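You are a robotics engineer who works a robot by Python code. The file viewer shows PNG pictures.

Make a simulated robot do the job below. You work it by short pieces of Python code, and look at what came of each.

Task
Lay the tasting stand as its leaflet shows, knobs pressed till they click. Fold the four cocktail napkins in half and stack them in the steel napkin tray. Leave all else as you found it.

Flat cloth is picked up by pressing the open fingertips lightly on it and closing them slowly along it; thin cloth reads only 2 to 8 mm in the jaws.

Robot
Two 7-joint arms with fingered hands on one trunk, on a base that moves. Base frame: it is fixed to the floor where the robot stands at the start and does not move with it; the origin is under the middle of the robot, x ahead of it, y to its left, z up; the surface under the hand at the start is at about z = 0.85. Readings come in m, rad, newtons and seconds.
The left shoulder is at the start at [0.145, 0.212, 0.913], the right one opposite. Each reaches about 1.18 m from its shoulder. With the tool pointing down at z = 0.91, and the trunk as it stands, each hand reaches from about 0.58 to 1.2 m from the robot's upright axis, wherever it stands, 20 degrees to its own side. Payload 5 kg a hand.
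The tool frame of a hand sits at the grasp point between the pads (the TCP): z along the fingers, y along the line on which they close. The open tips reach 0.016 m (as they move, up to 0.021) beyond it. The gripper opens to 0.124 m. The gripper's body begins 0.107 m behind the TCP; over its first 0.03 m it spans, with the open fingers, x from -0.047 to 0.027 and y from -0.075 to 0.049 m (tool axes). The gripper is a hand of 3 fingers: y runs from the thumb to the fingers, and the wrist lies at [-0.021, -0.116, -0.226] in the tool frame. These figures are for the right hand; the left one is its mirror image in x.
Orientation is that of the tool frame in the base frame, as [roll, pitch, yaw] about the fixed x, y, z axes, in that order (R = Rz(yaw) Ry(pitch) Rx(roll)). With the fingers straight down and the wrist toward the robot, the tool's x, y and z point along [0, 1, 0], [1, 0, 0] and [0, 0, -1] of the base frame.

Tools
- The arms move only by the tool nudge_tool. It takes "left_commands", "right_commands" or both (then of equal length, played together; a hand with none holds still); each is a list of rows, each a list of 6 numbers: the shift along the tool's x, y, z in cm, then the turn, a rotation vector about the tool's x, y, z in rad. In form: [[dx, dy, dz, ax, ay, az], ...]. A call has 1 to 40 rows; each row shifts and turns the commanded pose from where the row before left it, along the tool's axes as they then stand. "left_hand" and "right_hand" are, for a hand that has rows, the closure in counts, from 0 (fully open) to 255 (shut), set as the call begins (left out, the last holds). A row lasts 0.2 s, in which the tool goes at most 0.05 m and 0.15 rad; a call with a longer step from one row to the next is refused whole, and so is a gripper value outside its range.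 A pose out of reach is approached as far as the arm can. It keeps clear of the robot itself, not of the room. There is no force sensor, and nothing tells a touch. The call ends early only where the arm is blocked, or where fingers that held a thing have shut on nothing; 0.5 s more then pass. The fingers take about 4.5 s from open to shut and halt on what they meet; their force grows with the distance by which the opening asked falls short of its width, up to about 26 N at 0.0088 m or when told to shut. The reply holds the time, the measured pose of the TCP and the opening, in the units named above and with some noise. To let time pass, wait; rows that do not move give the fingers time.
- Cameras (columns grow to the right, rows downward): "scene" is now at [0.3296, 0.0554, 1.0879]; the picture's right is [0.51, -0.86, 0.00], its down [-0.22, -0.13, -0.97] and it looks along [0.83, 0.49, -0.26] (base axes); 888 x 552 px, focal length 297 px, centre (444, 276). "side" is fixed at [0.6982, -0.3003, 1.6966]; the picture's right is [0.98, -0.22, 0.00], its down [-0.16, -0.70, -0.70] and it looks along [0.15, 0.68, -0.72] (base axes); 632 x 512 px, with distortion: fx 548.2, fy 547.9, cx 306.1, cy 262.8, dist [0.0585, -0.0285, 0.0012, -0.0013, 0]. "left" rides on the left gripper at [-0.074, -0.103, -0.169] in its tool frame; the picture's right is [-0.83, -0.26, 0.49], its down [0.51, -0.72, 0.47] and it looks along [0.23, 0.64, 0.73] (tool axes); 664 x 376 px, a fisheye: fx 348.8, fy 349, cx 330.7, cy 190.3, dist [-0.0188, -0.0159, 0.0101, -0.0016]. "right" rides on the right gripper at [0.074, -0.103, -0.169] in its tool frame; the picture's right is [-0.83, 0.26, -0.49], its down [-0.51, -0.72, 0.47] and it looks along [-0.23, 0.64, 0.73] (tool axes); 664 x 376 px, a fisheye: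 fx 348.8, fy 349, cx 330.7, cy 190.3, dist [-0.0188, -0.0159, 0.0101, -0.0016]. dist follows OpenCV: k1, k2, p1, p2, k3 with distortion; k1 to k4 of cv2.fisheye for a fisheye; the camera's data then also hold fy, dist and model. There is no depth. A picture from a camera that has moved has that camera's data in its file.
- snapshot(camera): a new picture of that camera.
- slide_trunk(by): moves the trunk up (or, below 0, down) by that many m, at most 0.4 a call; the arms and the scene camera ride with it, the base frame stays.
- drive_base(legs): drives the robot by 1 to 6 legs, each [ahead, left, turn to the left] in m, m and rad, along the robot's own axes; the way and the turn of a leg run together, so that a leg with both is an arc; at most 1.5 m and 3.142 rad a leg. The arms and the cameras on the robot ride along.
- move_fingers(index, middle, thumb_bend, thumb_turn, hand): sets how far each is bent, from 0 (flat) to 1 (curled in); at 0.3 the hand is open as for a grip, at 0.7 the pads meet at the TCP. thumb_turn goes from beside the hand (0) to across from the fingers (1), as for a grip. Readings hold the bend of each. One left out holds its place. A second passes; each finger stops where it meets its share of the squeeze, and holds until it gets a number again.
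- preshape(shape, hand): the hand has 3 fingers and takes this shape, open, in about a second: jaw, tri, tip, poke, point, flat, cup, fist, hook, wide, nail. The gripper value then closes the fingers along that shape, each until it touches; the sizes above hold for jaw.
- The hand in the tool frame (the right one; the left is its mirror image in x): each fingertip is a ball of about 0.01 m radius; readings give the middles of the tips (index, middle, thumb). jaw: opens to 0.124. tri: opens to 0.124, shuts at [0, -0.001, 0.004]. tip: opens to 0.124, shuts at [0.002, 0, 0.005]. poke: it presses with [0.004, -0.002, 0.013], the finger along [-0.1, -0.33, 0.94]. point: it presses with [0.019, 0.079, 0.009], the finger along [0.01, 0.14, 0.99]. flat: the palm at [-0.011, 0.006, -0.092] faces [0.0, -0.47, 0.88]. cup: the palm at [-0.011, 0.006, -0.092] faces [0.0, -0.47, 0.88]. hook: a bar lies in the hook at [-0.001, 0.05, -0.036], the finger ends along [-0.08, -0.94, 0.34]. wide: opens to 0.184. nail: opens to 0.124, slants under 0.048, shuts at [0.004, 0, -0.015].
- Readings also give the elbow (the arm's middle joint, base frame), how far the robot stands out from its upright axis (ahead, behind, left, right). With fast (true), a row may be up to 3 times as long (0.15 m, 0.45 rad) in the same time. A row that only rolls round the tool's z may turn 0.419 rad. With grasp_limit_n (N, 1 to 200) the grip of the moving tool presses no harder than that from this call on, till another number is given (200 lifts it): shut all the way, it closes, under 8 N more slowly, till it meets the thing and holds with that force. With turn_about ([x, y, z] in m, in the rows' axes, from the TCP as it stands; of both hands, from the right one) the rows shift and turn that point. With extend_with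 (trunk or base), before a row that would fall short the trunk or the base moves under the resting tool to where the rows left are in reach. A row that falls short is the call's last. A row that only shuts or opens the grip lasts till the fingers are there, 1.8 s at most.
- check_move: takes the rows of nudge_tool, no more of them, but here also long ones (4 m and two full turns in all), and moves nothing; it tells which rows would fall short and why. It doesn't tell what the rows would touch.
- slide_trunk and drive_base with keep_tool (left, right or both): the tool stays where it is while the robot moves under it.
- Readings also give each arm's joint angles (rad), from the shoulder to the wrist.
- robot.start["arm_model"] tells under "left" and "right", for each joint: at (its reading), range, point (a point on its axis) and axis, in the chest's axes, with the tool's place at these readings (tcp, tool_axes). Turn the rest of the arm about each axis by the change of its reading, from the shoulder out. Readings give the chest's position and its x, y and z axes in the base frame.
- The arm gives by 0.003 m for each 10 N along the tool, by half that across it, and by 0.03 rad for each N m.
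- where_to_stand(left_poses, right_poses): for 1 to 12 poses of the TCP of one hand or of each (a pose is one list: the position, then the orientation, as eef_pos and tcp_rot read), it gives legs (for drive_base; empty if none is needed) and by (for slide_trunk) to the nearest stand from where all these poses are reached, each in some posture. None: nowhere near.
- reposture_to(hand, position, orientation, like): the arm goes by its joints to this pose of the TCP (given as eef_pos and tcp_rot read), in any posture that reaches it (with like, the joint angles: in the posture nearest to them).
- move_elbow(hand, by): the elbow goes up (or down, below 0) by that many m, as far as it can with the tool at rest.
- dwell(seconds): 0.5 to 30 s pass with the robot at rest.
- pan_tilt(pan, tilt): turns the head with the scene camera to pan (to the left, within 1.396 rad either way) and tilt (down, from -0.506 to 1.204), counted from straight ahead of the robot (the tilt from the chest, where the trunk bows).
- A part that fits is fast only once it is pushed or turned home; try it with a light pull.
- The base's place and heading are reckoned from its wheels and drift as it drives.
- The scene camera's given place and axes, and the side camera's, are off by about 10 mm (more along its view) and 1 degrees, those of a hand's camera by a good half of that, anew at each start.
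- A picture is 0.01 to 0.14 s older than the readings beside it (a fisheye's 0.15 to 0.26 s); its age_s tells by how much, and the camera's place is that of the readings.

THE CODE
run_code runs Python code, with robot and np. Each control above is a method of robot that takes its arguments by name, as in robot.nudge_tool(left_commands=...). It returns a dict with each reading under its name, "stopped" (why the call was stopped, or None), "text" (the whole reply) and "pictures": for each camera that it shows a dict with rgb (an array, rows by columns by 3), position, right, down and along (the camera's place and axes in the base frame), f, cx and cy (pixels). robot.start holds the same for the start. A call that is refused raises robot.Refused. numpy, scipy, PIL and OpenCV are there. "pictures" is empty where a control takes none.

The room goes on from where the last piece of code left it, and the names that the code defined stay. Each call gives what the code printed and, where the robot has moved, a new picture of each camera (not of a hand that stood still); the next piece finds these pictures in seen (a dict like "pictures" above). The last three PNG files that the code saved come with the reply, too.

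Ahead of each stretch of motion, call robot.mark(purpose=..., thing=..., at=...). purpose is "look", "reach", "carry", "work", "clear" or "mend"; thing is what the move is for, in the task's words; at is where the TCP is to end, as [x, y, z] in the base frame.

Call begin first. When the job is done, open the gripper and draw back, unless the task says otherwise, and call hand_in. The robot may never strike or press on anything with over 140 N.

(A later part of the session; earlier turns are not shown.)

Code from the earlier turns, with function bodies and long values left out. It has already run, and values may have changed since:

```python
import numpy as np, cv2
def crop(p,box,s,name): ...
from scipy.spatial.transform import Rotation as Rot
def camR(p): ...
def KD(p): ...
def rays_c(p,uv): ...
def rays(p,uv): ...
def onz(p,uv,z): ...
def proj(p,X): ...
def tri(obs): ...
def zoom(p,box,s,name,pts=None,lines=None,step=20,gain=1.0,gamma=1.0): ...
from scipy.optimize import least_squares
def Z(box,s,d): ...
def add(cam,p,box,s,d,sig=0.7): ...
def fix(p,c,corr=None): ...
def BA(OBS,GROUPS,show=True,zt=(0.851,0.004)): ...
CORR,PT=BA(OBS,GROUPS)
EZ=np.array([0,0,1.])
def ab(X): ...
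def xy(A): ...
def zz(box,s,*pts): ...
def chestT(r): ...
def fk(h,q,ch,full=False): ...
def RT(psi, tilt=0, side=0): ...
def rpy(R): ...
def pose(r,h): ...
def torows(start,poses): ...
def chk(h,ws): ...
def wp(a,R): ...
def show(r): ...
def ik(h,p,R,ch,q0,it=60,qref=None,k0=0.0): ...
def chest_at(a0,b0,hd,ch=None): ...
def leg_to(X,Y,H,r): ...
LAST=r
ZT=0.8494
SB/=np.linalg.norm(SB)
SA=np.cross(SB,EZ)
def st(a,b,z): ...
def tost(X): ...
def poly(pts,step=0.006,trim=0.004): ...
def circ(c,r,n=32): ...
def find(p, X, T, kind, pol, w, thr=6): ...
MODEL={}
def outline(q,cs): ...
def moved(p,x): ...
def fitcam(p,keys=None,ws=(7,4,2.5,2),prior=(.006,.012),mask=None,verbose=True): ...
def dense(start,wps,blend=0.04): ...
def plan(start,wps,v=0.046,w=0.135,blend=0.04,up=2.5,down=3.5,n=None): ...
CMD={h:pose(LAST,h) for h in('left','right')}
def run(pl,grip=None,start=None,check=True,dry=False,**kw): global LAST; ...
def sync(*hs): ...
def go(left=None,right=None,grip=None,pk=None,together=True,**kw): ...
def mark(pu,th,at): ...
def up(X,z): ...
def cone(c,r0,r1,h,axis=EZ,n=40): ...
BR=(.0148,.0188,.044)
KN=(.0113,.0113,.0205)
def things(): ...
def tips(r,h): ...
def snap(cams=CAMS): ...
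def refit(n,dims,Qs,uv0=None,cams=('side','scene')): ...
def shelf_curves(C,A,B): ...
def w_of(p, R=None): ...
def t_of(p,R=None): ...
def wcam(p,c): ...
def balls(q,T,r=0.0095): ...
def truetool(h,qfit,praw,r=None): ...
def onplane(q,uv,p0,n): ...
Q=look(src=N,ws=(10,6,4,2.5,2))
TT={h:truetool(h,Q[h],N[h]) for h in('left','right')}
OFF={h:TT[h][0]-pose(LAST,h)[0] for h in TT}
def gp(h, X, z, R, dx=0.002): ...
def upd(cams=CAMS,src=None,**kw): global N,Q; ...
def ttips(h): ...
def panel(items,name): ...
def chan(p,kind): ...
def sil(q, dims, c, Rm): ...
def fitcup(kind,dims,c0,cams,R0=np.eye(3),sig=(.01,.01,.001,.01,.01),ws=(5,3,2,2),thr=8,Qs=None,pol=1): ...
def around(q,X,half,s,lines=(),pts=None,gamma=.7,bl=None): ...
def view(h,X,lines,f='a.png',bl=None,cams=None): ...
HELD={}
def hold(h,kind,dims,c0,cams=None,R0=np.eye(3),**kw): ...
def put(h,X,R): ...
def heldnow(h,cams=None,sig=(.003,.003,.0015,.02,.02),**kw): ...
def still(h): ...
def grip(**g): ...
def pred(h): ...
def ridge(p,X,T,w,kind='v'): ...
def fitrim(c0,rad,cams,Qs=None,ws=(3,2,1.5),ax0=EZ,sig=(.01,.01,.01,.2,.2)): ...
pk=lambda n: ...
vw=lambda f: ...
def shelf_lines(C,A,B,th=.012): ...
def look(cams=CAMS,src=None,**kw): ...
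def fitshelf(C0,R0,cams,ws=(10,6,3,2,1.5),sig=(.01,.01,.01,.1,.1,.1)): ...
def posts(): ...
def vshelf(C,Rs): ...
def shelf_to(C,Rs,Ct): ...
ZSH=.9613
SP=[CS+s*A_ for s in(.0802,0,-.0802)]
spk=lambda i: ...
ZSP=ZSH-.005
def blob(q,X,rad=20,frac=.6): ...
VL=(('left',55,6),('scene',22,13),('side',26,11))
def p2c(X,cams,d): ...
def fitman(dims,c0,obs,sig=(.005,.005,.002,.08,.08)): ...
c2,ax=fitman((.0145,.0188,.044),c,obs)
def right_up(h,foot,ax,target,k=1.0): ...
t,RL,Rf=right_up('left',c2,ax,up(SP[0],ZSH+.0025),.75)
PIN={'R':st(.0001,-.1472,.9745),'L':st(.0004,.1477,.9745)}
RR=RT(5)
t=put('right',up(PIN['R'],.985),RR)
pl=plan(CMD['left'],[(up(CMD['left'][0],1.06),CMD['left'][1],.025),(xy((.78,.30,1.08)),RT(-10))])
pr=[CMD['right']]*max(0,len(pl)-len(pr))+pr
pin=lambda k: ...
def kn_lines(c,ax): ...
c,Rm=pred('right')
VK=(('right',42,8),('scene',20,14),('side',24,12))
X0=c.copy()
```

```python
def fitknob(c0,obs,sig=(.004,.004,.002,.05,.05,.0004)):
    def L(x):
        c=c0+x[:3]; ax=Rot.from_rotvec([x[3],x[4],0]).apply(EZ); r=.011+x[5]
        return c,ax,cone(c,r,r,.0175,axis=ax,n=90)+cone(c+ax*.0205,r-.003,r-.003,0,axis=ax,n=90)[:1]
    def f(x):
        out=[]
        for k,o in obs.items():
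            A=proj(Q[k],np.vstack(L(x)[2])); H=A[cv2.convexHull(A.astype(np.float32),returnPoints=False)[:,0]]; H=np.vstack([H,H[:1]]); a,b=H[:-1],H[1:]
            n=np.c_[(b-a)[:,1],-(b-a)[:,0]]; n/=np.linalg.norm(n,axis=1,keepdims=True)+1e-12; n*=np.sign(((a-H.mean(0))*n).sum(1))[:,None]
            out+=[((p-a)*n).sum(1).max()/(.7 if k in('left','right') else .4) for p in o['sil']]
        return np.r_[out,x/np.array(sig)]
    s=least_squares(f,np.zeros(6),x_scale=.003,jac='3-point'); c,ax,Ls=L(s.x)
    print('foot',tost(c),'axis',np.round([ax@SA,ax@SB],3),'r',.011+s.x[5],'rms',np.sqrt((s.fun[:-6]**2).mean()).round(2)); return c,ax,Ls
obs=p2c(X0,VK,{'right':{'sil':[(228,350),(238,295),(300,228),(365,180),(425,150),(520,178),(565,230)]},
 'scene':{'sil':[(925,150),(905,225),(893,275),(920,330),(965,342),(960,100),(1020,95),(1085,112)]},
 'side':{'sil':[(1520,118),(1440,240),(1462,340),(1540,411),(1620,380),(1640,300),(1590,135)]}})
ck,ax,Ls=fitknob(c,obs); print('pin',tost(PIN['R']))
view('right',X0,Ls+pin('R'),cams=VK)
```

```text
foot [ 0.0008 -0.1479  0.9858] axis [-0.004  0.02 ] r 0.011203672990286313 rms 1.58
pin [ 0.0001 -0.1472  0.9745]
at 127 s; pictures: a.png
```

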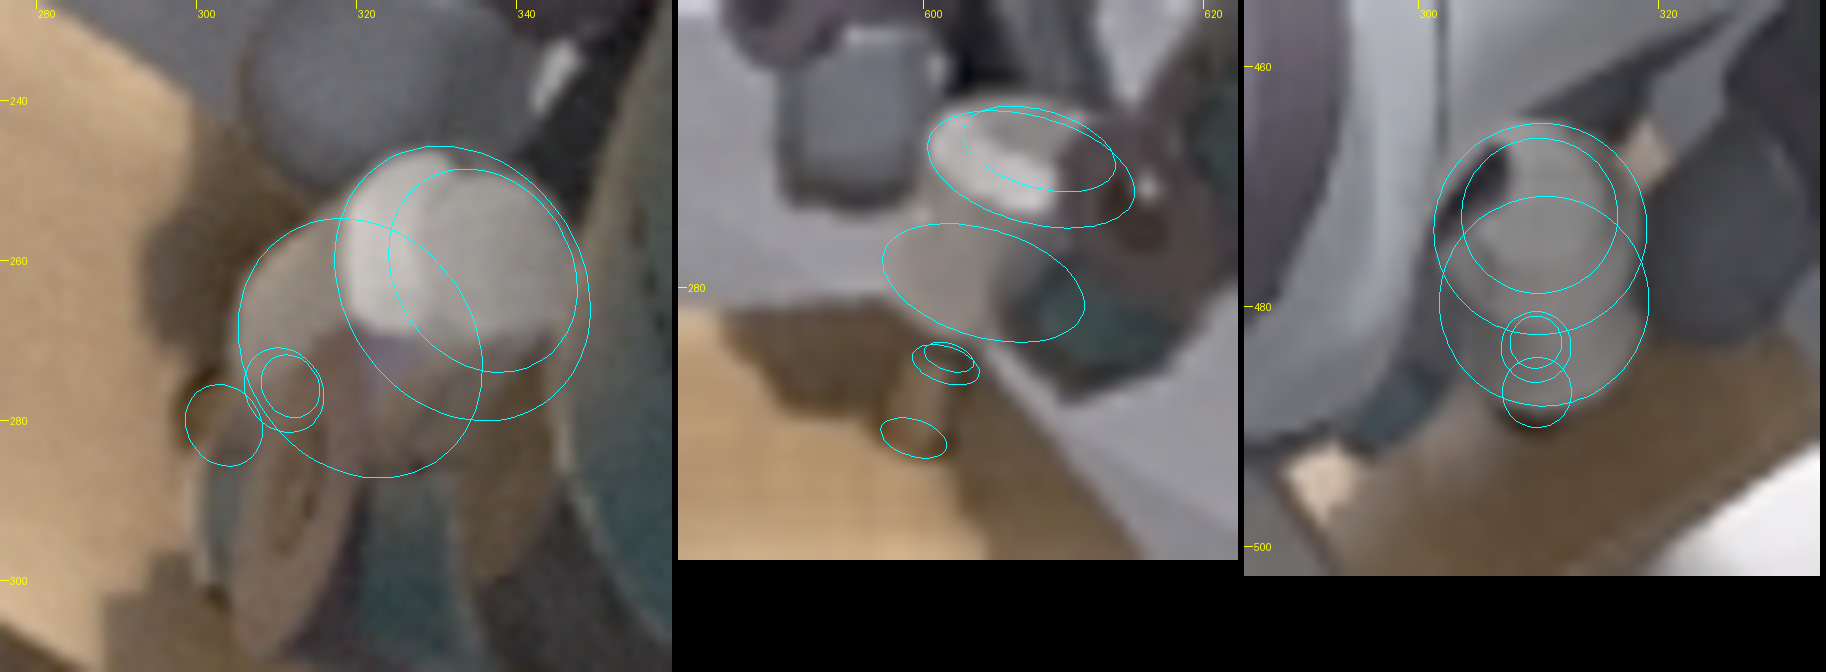

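```python
HELD['right']=('knob',KN,(ck-TT['right'][0])@TT['right'][1],np.diag([1.,-1,-1]))
t=CMD['right'][0]-.0006*SA+.0003*SB+[0,0,-.017]
mark('work','knob',t+[0,0,-.008])
r=go(right=[(t+[0,0,.009],CMD['right'][1]),(t,CMD['right'][1])],pk=dict(v=.005,up=1,down=2,blend=.002),grip={'right':255},grasp_limit_n=26)
upd(['side','scene','right'],ws=(8,5,3,2))
c,Rm=pred('right'); print('pred',tost(c),r['right_fingertips'])
view('right',X0,kn_lines(c,Rm[:,2])+pin('R'),cams=VK)
view('right',X0,[],f='b.png',cams=VK)
```

```text
right n 5 t 128.1 at [ 0.7058 -0.2564  0.9899] err mm [1.3 0.6 0.4] rot [ 0.002  0.006 -0.004] gap 0.0132 elbow [ 0.22 -0.53  1.19] q [2.194, 0.7, -1.55, 1.951, 1.264, -1.084, 0.667]
scene fit n 600 inl 595 med 0.18 x [ 0.0024 -0.0002  0.      0.0031 -0.0002  0.0015]
right fit n 243 inl 243 med 0.18 x [ 0.004  -0.0036 -0.0009  0.0038  0.0058  0.002 ]
right true [ 0.7095 -0.2576  0.9882] off mm [ 3.8 -1.1 -1.7] rot [0.0056 0.0041 0.0055]
pred [ 0.0008 -0.1476  0.97  ] [[0.0082, 0.0123, 0.0049], [-0.0147, 0.0124, 0.0037], [0.0004, -0.0205, 0.0026]]
at 128 s; pictures: scene, right, side, a.png, b.png
```

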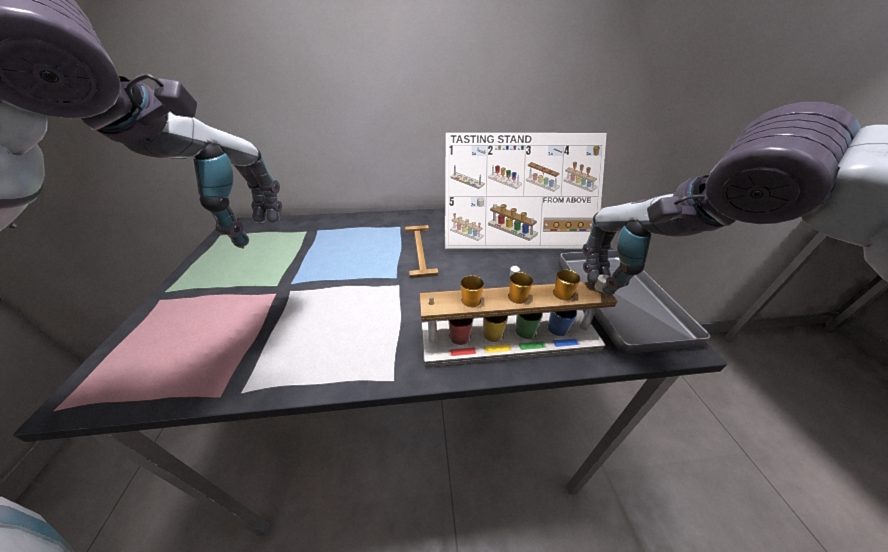

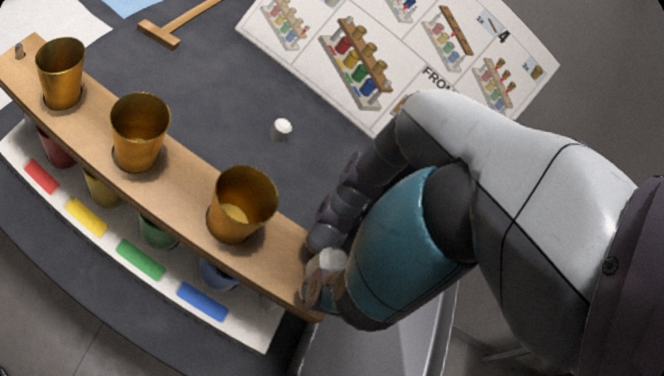

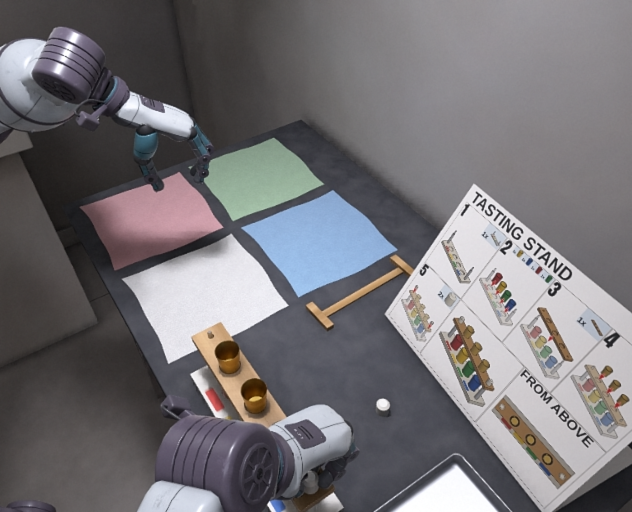

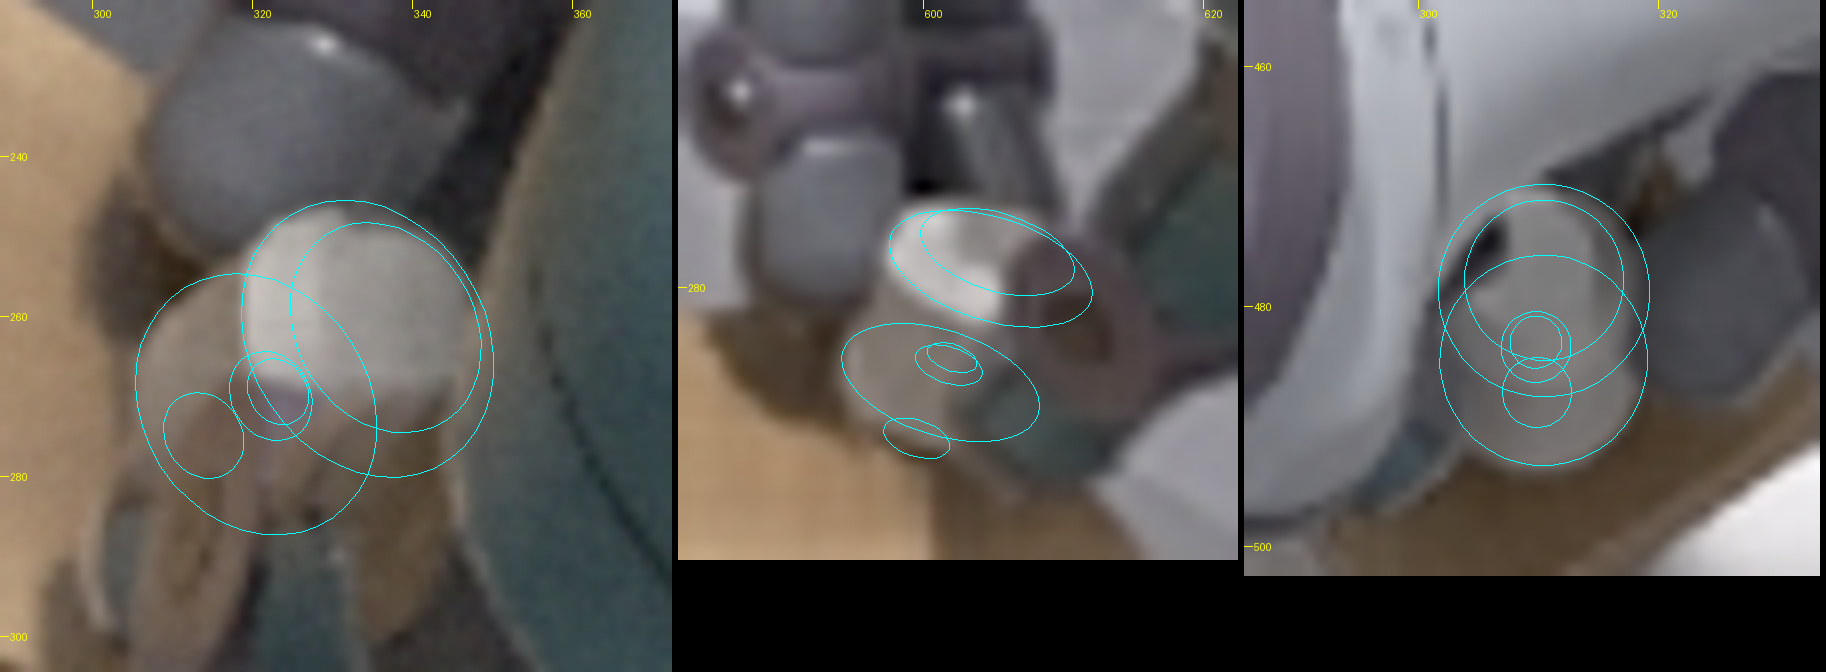

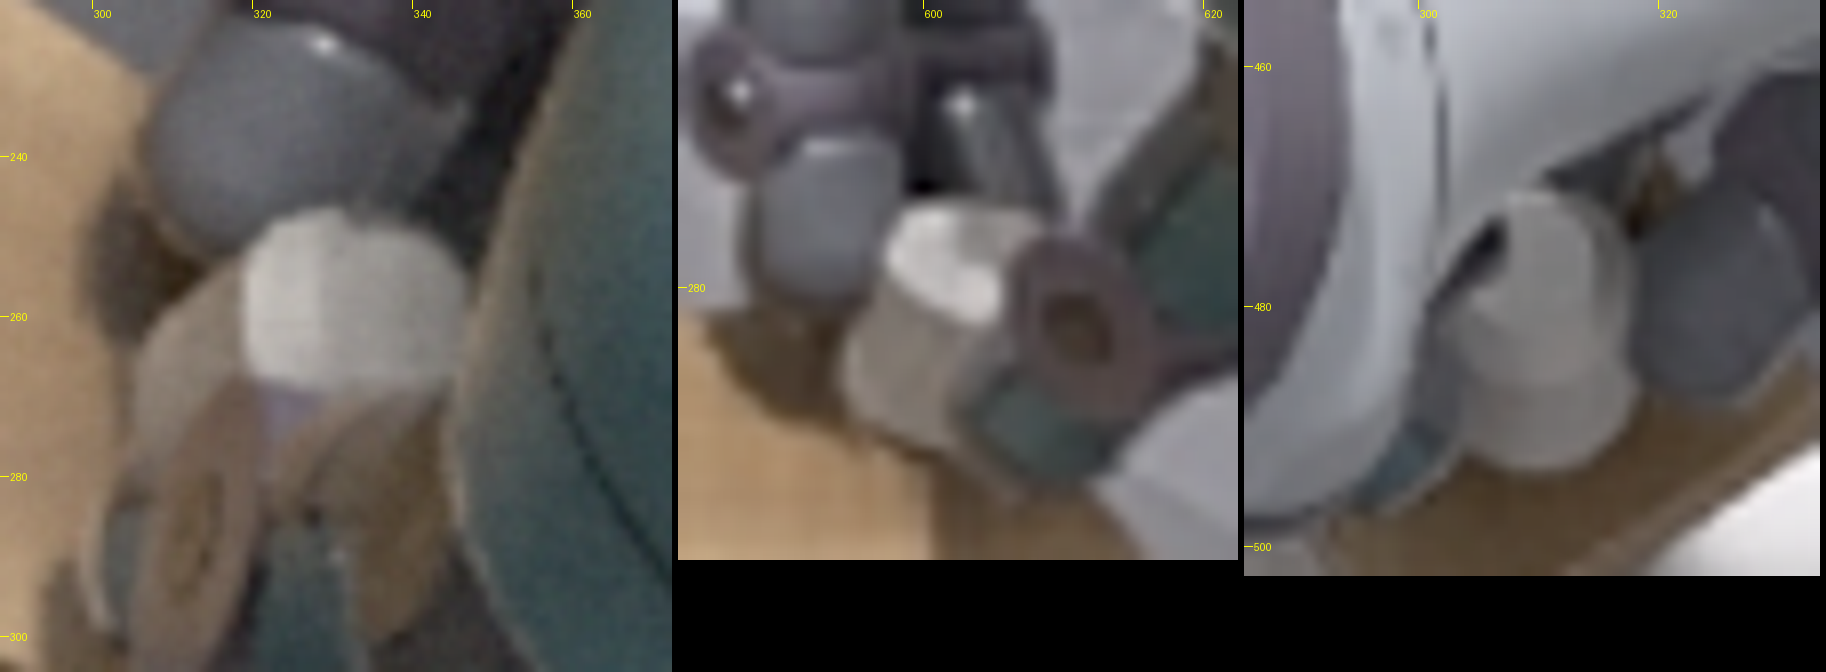

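```python
z0=pose(LAST,'right')[0][2]
t=CMD['right'][0]+[0,0,-.016]
r=go(right=[(t,CMD['right'][1])],pk=dict(v=.003,up=1,down=1.5))
print('moved',z0-pose(LAST,'right')[0][2],r['right_fingertips'])
upd(['side','scene','right'],ws=(8,5,3,2))
c,Rm=pred('right'); print('pred',tost(c))
view('right',X0,kn_lines(up(PIN['R'],ZSH),EZ),cams=VK)
view('right',X0,[],f='b.png',cams=VK)
```

```text
right n 7 t 129.6 at [ 0.7054 -0.2553  0.9827] err mm [0.9 1.7 9.2] rot [ 0.    -0.002 -0.004] gap 0.0112 elbow [ 0.22 -0.53  1.19] q [2.187, 0.7, -1.566, 1.955, 1.244, -1.065, 0.677]
moved 0.007199999999999984 [[0.009, 0.0109, 0.0037], [-0.016, 0.0121, 0.0046], [-0.0007, -0.0192, 0.0031]]
scene fit n 607 inl 600 med 0.17 x [ 0.0023  0.0001 -0.0001  0.0029 -0.0006  0.0015]
right fit n 238 inl 238 med 0.18 x [ 0.0043 -0.0041 -0.0021  0.0039  0.0068  0.0027]
right true [ 0.7091 -0.257   0.9797] off mm [ 3.7 -1.6 -3. ] rot [0.006  0.005  0.0062]
pred [ 0.0005 -0.147   0.9615]
at 130 s; pictures: scene, right, side, a.png, b.png
```

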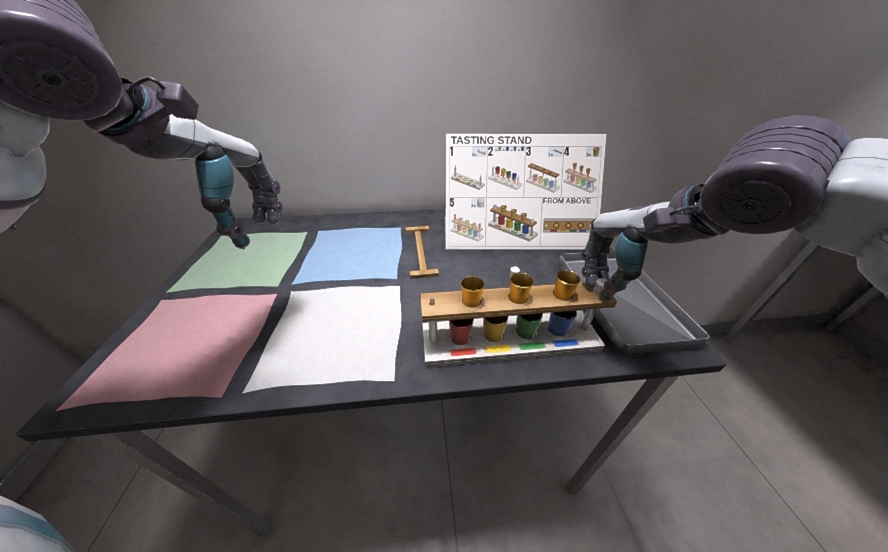

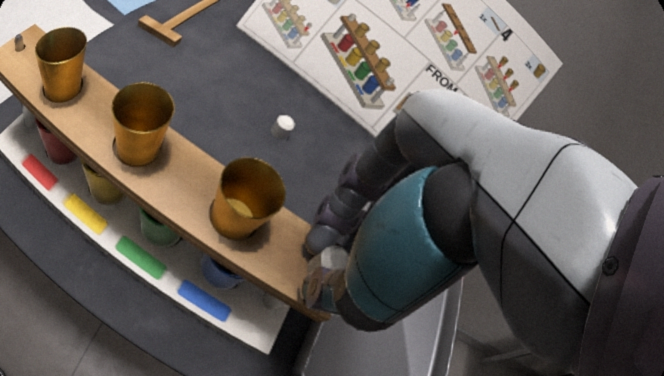

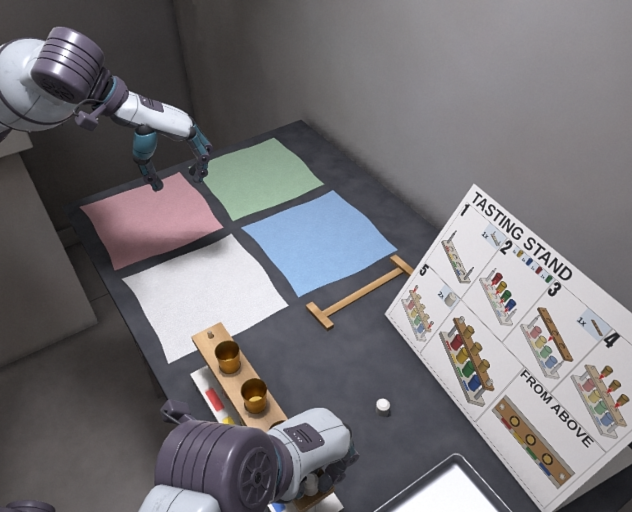

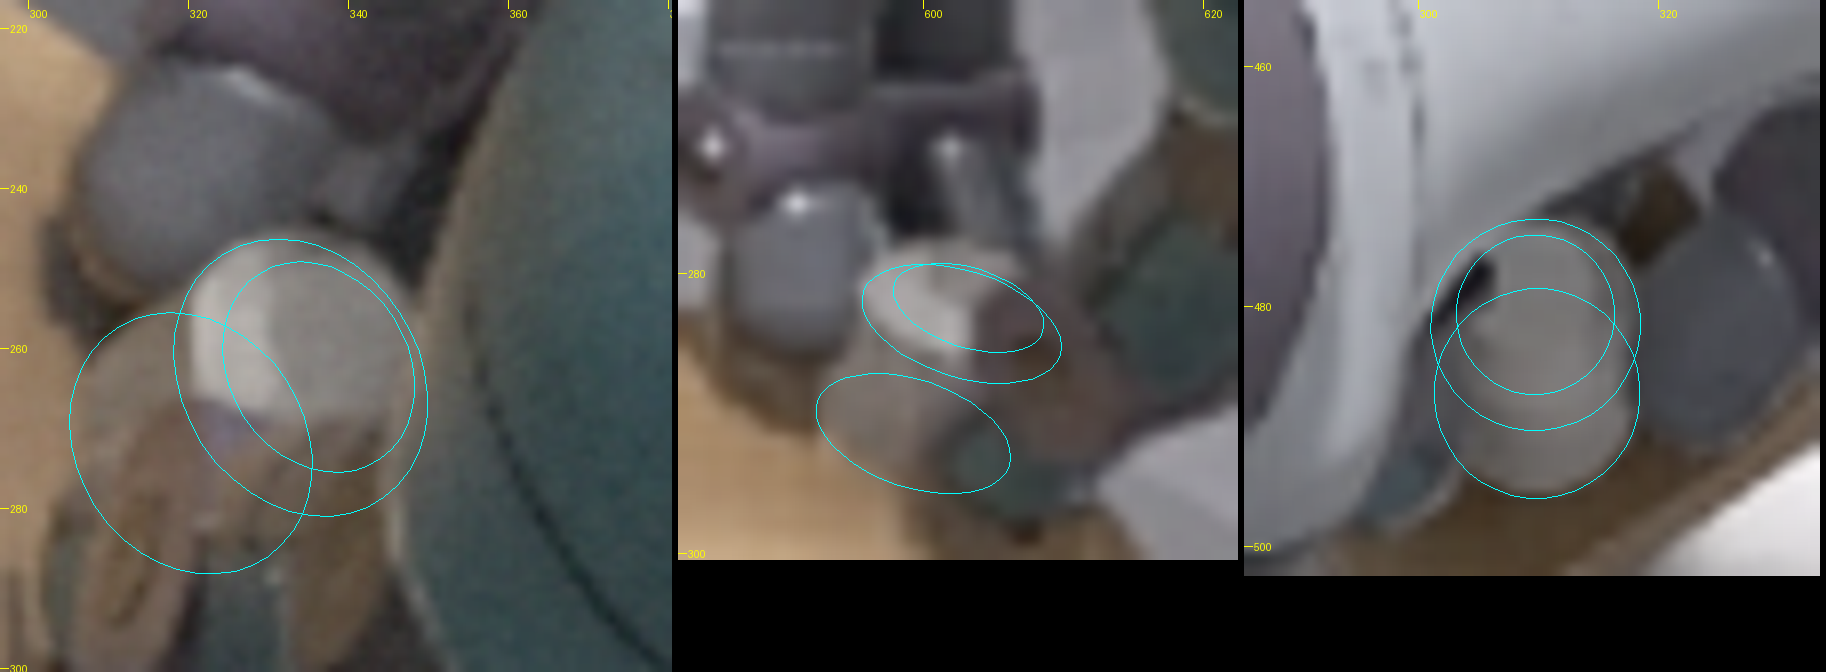

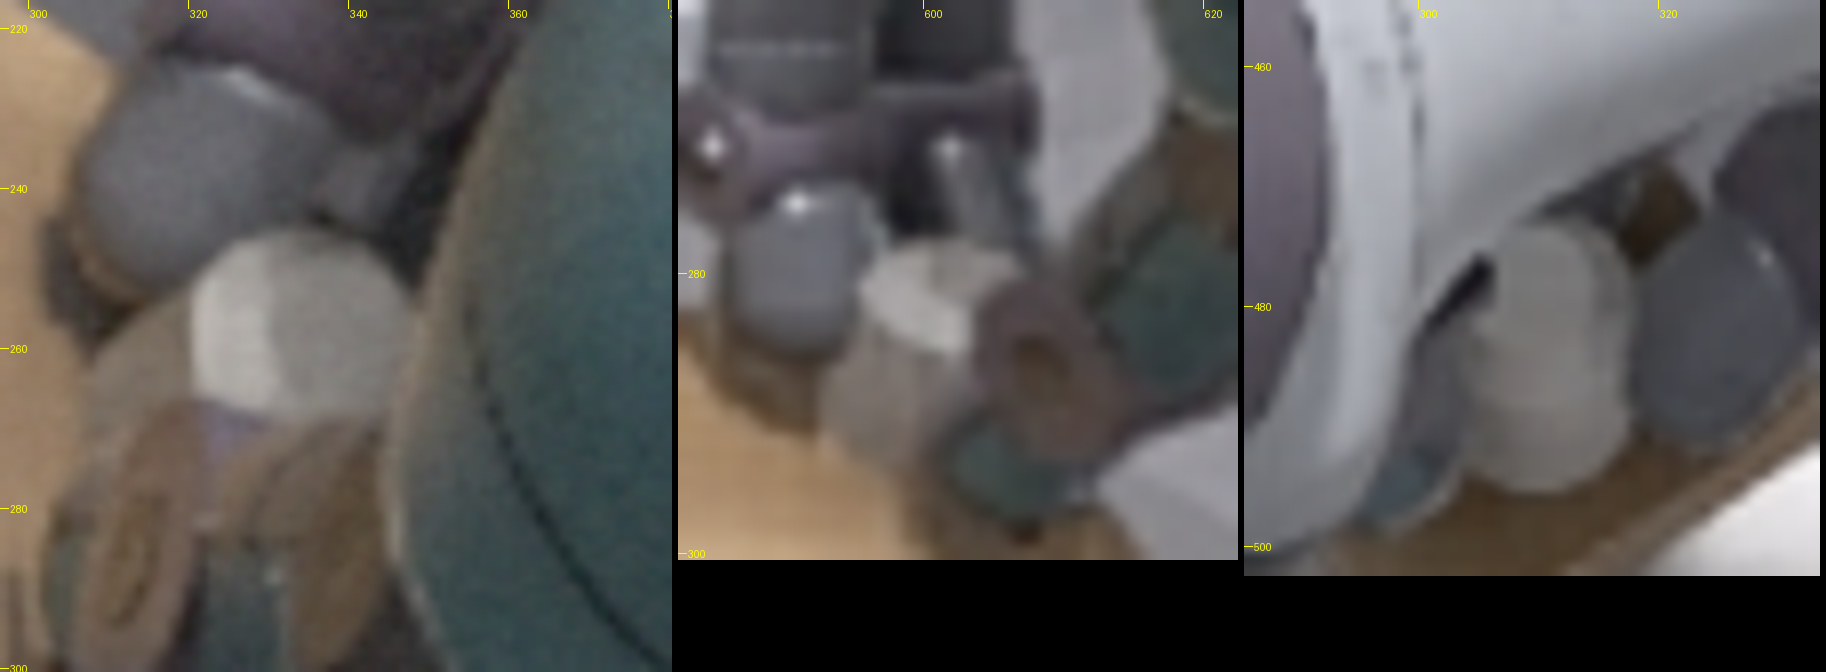

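```python
print(CMD['right'][0], pose(LAST,'right')[0])
print([k for k in LAST.keys()])
print(LAST['text'][:3000])
```

```text
[ 0.7499 -0.0032  0.9735] [ 0.7502 -0.0013  0.9827]
['stopped', 'text', 't', 'left_eef_pos', 'left_tcp_rot', 'left_finger_gap', 'left_shape', 'left_bend', 'left_fingertips', 'left_joint angles', 'left_elbow', 'right_eef_pos', 'right_tcp_rot', 'right_finger_gap', 'right_shape', 'right_bend', 'right_fingertips', 'right_joint angles', 'right_elbow', "right joints allow a turn about the tool's z of", 'trunk travel left (down, up)', 'robot x, y, heading', 'stands out', 'chest position', 'chest axes', 'head pan, tilt', 'pictures']
t: 129.6
left_eef_pos: [0.6311, 0.5464, 1.0808]
left_tcp_rot: [-3.14, 0.0, 1.738]
left_finger_gap: 0.051
left_shape: jaw
left_bend: [0.53, 0.54, 0.54, 1.0]
left_fingertips: [[-0.0086, 0.0353, 0.0037], [0.0143, 0.0352, 0.0045], [-0.0001, -0.0369, 0.0039]]
left_joint angles: [-0.159, 1.293, 1.241, 2.388, 1.253, -1.689, 0.876]
left_elbow: [0.2441, 0.823, 1.088]
right_eef_pos: [0.7502, -0.0013, 0.9827]
right_tcp_rot: [3.14, 0.0, 2.0]
right_finger_gap: 0.0112
right_shape: jaw
right_bend: [0.7, 0.69, 0.64, 1.0]
right_fingertips: [[0.009, 0.0109, 0.0037], [-0.016, 0.0121, 0.0046], [-0.0007, -0.0192, 0.0031]]
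right_joint angles: [2.187, 0.7, -1.566, 1.955, 1.244, -1.065, 0.677]
right_elbow: [0.3888, -0.4241, 1.194]
right joints allow a turn about the tool's z of: [2.443, -3.491]
trunk travel left (down, up): [-0.363, 0.201]
robot x, y, heading: [0.0517, 0.171, -0.241]
stands out: [0.79, 0.28, 0.76, 0.57]
chest position: [0.1149, 0.1529, 1.1809]
chest axes: [[0.8249, -0.2067, -0.5262], [0.2431, 0.97, -0.0001], [0.5104, -0.1278, 0.8504]]
head pan, tilt: [0.501, 0.682]
at 130 s; pictures: none, as the robot has not moved
```

```python
upd(ws=(8,5,3,2))
print(PIN, HELD['right'], pred('right'))
X=np.array(PIN['R']); 
print(X)
Xc=up(X[:2],0.968) if len(X)==3 else up(X,0.968)
panel([around(Q['right'],Xc,60,8,[]),around(Q['scene'],Xc,25,12,[]),around(Q['side'],Xc,30,12,[])],'a.png')
```

```text
scene fit n 607 inl 600 med 0.18 x [ 0.0023  0.0001 -0.0001  0.0029 -0.0006  0.0015]
left fit n 215 inl 214 med 0.23 x [ 0.0042  0.0014 -0.0024  0.0018  0.0038 -0.0012]
right fit n 239 inl 238 med 0.16 x [ 0.0043 -0.0042 -0.0021  0.0039  0.0069  0.0028]
left true [0.7826 0.3032 1.0782] off mm [ 3.7  2.9 -2.6] rot [0.0029 0.003  0.0023]
right true [ 0.7091 -0.257   0.9797] off mm [ 3.7 -1.7 -3. ] rot [0.006  0.0051 0.0063]
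{'R': array([ 0.7549, -0.0065,  0.9745]), 'L': array([0.6509, 0.2694, 0.9745])} ('knob', (0.0113, 0.0113, 0.0205), array([-0.0047, -0.001 ,  0.0182]), array([[ 1.,  0.,  0.],
       [ 0., -1.,  0.],
       [ 0.,  0., -1.]])) (array([ 0.7552, -0.0063,  0.9614]), array([[-0.4218, -0.9067,  0.0054],
       [ 0.9067, -0.4218, -0.0046],
       [ 0.0065,  0.003 ,  1.    ]]))
[ 0.7549 -0.0065  0.9745]
at 130 s; pictures: none, as the robot has not moved
```

```python
panel([around(Q['right'],Xc,70,6,[]),around(Q['scene'],Xc,22,11,[]),around(Q['side'],Xc,25,11,[])],'a.png')
from PIL import Image
print(Image.open('a.png').size)
```

```text
(1892, 840)
at 130 s; pictures: a.png
```

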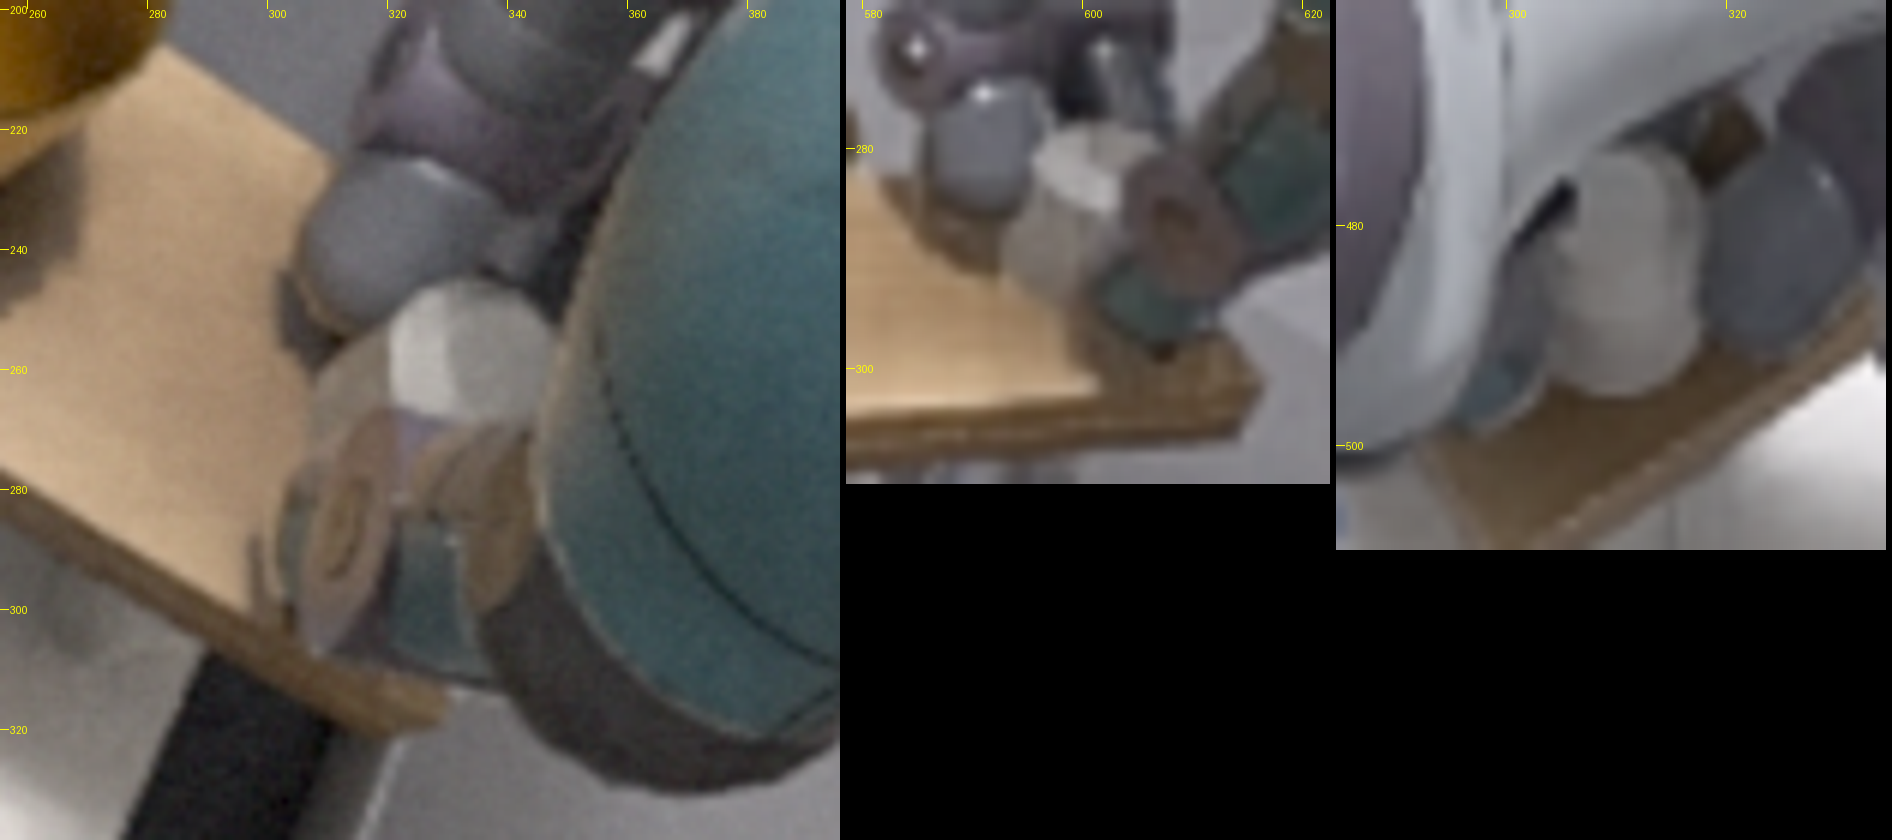

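```python
Qpress=dict(Q)
p,R=CMD['right']; pm=pose(LAST,'right')[0]
tgt=np.array([p[0],p[1],0.9832])
mark('work','knob: light pull to check the click',tgt+[0,0,0.004])
r=run({'right':[(np.array([p[0],p[1],0.978]),R),(tgt,R)]},check=False)
print(r['right_fingertips'])
r=run({'right':[(tgt,R),(tgt+[0,0,0.002],R),(tgt+[0,0,0.004],R)]},grip={'right':255},check=False,grasp_limit_n=3)
print(r['right_fingertips'])
upd(ws=(8,5,3,2))
c=up(PIN['R'][:2],0.9613)
L=kn_lines(c,np.array([0,0,1.]))
panel([around(Q['right'],Xc,60,6,L),around(Q['scene'],Xc,22,11,L),around(Q['side'],Xc,25,11,L)],'a.png')
panel([around(Q['right'],Xc,60,6,[]),around(Q['scene'],Xc,22,11,[]),around(Q['side'],Xc,25,11,[])],'b.png')
```

```text
right n 2 t 130.3 at [ 0.7053 -0.2557  0.9837] err mm [0.8 1.3 0.5] rot [ 0.002  0.004 -0.004] gap 0.0106 elbow [ 0.22 -0.53  1.19] q [2.189, 0.7, -1.56, 1.955, 1.251, -1.072, 0.674]
[[0.009, 0.0109, 0.0037], [-0.016, 0.0121, 0.0046], [-0.0007, -0.0192, 0.0031]]
right n 3 t 131.3 at [ 0.7054 -0.256   0.9854] err mm [ 0.9  1.  -1.8] rot [ 0.002  0.006 -0.004] gap 0.0116 elbow [ 0.22 -0.53  1.2 ] q [2.19, 0.7, -1.559, 1.953, 1.257, -1.075, 0.672]
[[0.0078, 0.0134, 0.0053], [-0.0161, 0.0141, 0.0042], [-0.0001, -0.0196, 0.0045]]
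scene fit n 605 inl 600 med 0.18 x [ 0.0025 -0.0002 -0.0001  0.003  -0.0006  0.0015]
left fit n 220 inl 216 med 0.25 x [ 0.0041  0.0009 -0.0021  0.0022  0.0035 -0.0013]
right fit n 236 inl 236 med 0.16 x [ 0.0041 -0.0043 -0.0025  0.0042  0.0062  0.0023]
left true [0.7841 0.302  1.078 ] off mm [ 3.6  2.5 -2.3] rot [0.0032 0.0025 0.0022]
right true [ 0.7089 -0.2577  0.982 ] off mm [ 3.5 -1.8 -3.4] rot [0.006  0.0044 0.0058]
at 131 s; pictures: scene, side, a.png, b.png
```

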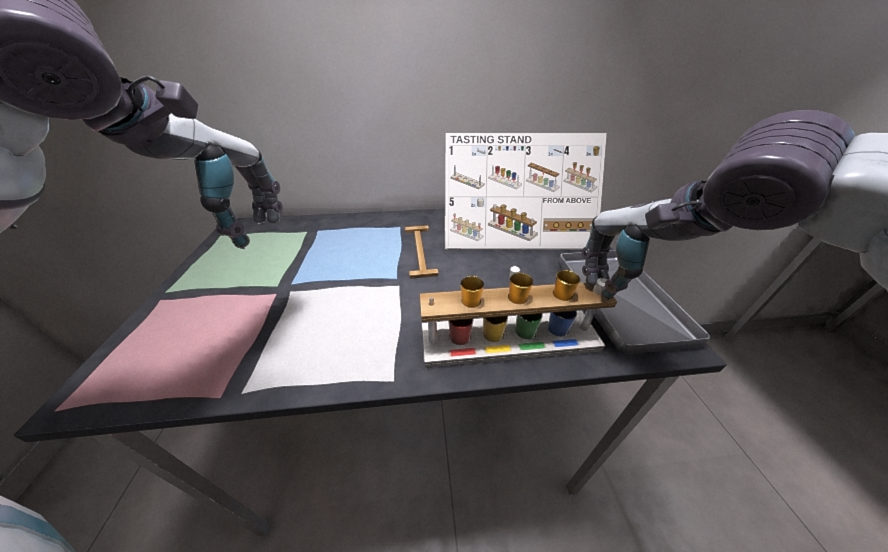

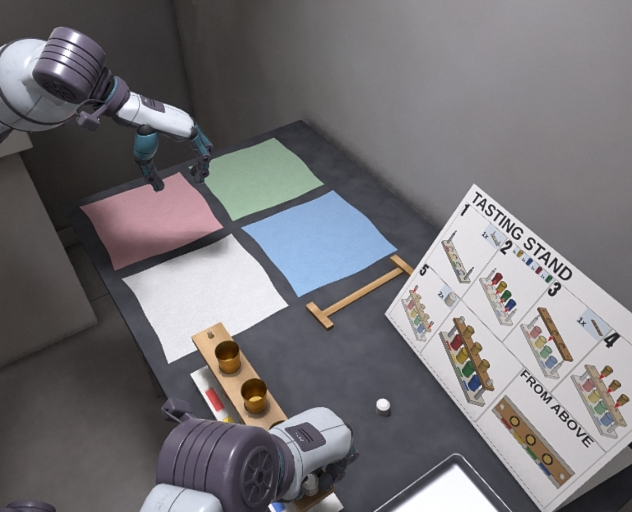

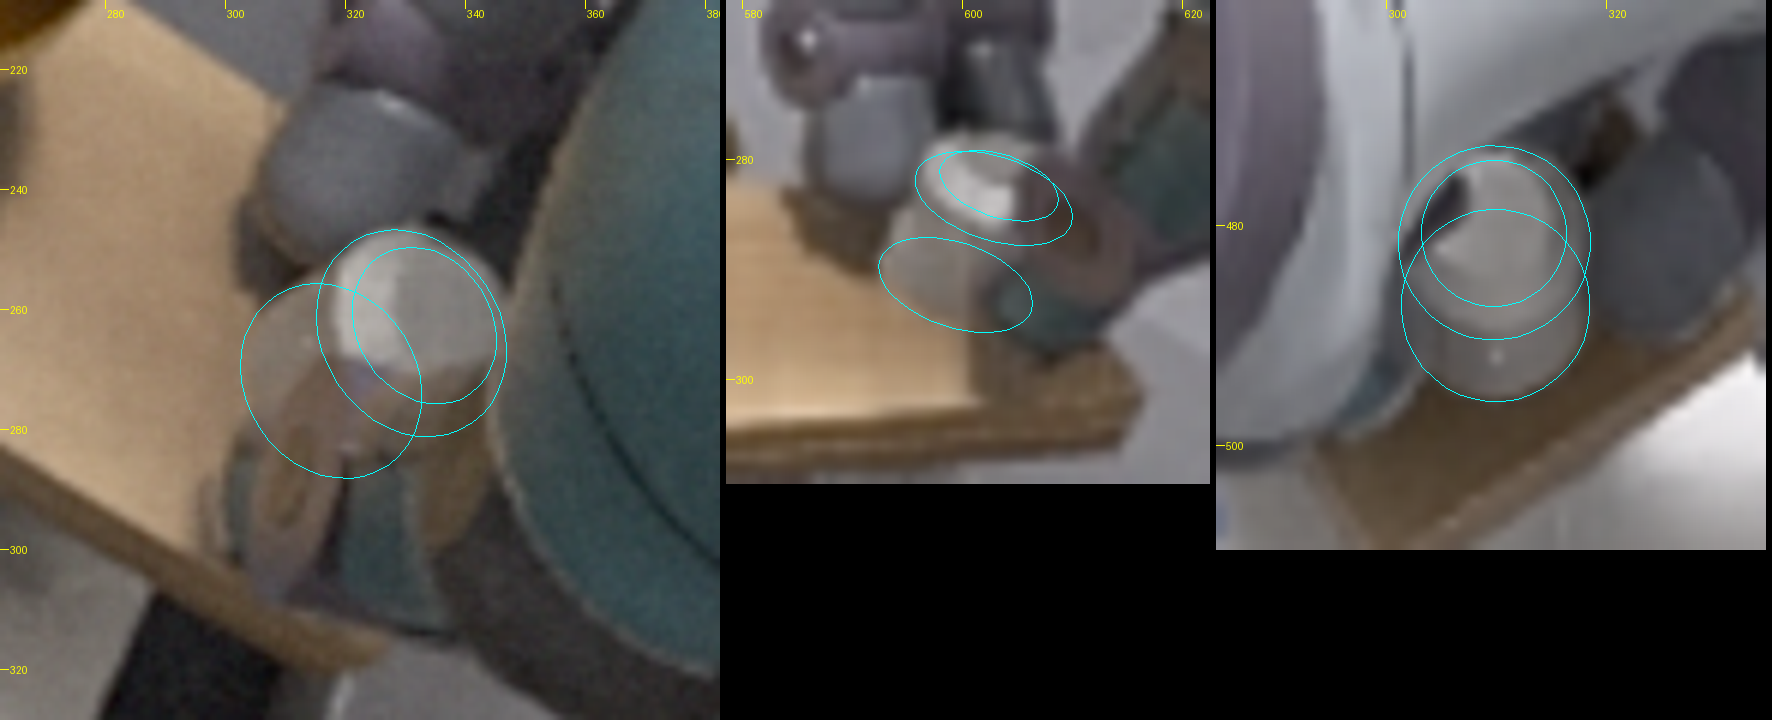

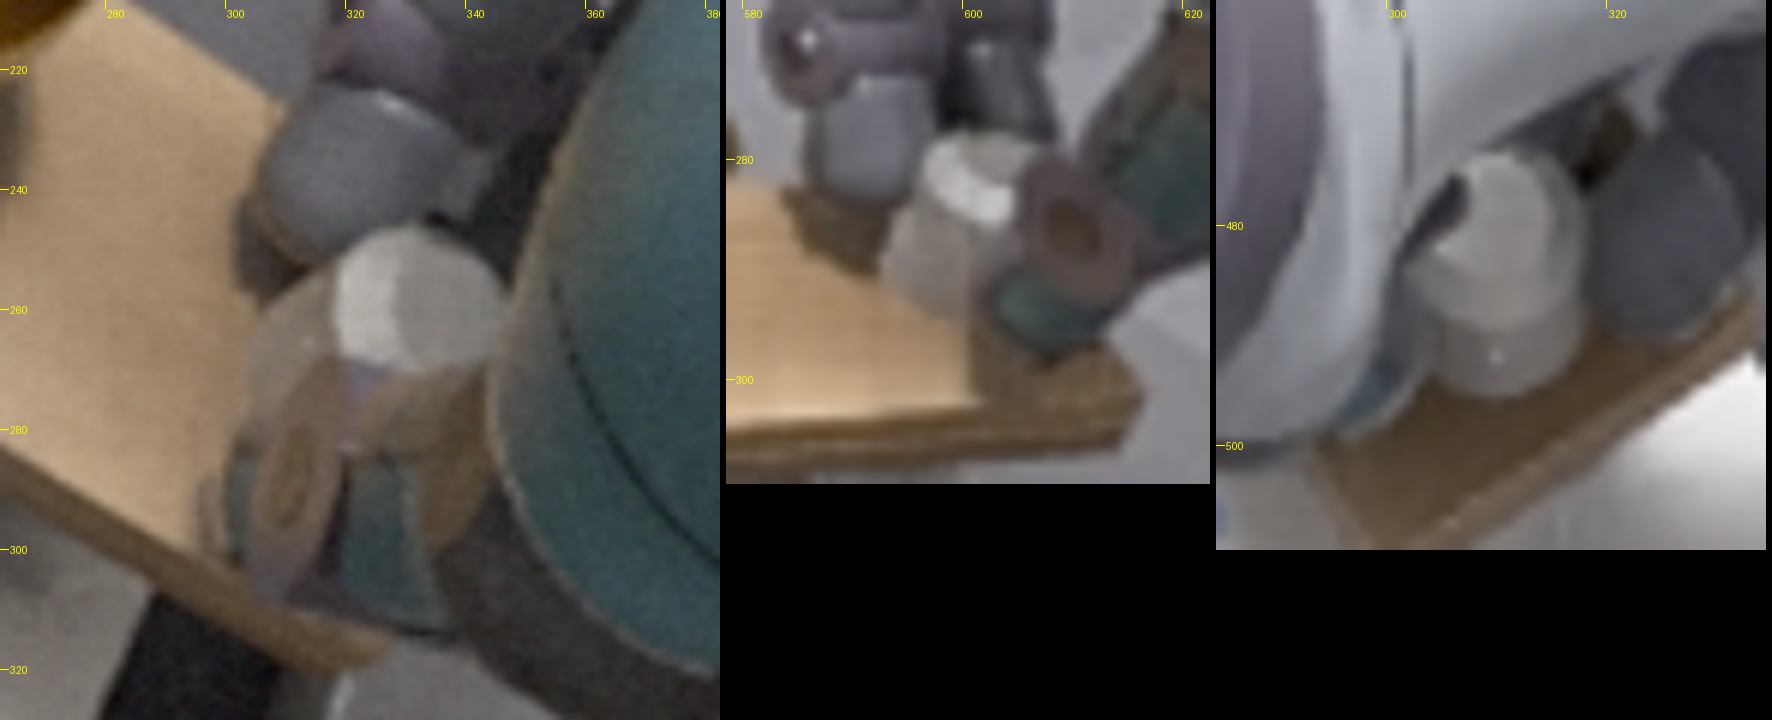

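```python
R5=RT(5)
K2=np.array(PT['kn1'],float); print(K2,ab(K2))
K2=up(K2[:2],ZT)+xy(np.array([0,0.0015,0]))
mark('clear','knob',up(CMD['right'][0][:2],1.03))
r=grip(right=165,lim=15)
p0=CMD['right'][0]
hov=gp('right',K2[:2],0.898,R5,dx=.003)
mark('reach','second knob',gp('right',K2[:2],0.8685,R5,dx=.003))
A0=ab(p0)
wps=[(up(p0[:2],1.035),R5,0.02),(xy(np.array([0.80,-0.235,1.035])),R5,0.05),(up(hov[:2],0.96),R5,0.04),(hov,R5)]
r=go(right=wps)
upd(ws=(8,5,3,2))
view('right',up(K2[:2],0.86),kn_lines(K2,np.array([0,0,1.])),'a.png',cams=(('right',70,5),('scene',22,11),('side',25,11)))
panel([around(Q['scene'],Xc,22,11,L),around(Q['side'],Xc,25,11,L)],'b.png')
```

```text
[0.9107 0.1365 0.8698] [ 0.9031 -0.18    0.8698]
right n 1 t 132.9 at [ 0.7053 -0.2567  0.9874] err mm [0.8 0.3 0.2] rot [ 0.002  0.006 -0.006] gap 0.042 elbow [ 0.22 -0.53  1.2 ] q [2.192, 0.7, -1.557, 1.953, 1.258, -1.077, 0.672]
right [[0.0077, 0.0301, 0.0053], [-0.0157, 0.0321, 0.0049], [-0.0001, -0.0327, 0.0044]]
right n 11 t 135.6 at [ 0.9011 -0.1737  0.9009] err mm [ 0.8 -0.  -0.5] rot [ 0.002  0.006 -0.004] gap 0.0424 elbow [ 0.4  -0.42  1.16] q [2.1, 0.258, -1.623, 1.428, 1.199, -0.958, 0.62]
scene fit n 602 inl 598 med 0.19 x [ 0.0025 -0.0002 -0.0001  0.003  -0.0005  0.0015]
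left fit n 217 inl 215 med 0.24 x [ 0.004   0.0005 -0.0024  0.0023  0.0035 -0.0012]
right fit n 28 inl 27 med 0.09 x [ 0.0026 -0.0041 -0.0022  0.0006 -0.0017 -0.0026]
left true [0.7836 0.3019 1.0779] off mm [ 3.4  2.2 -2.5] rot [0.0034 0.0025 0.0023]
right true [ 0.9038 -0.1757  0.8989] off mm [ 2.7 -2.  -2. ] rot [-0.0001 -0.0018  0.0009]
at 136 s; pictures: scene, right, side, a.png, b.png
```

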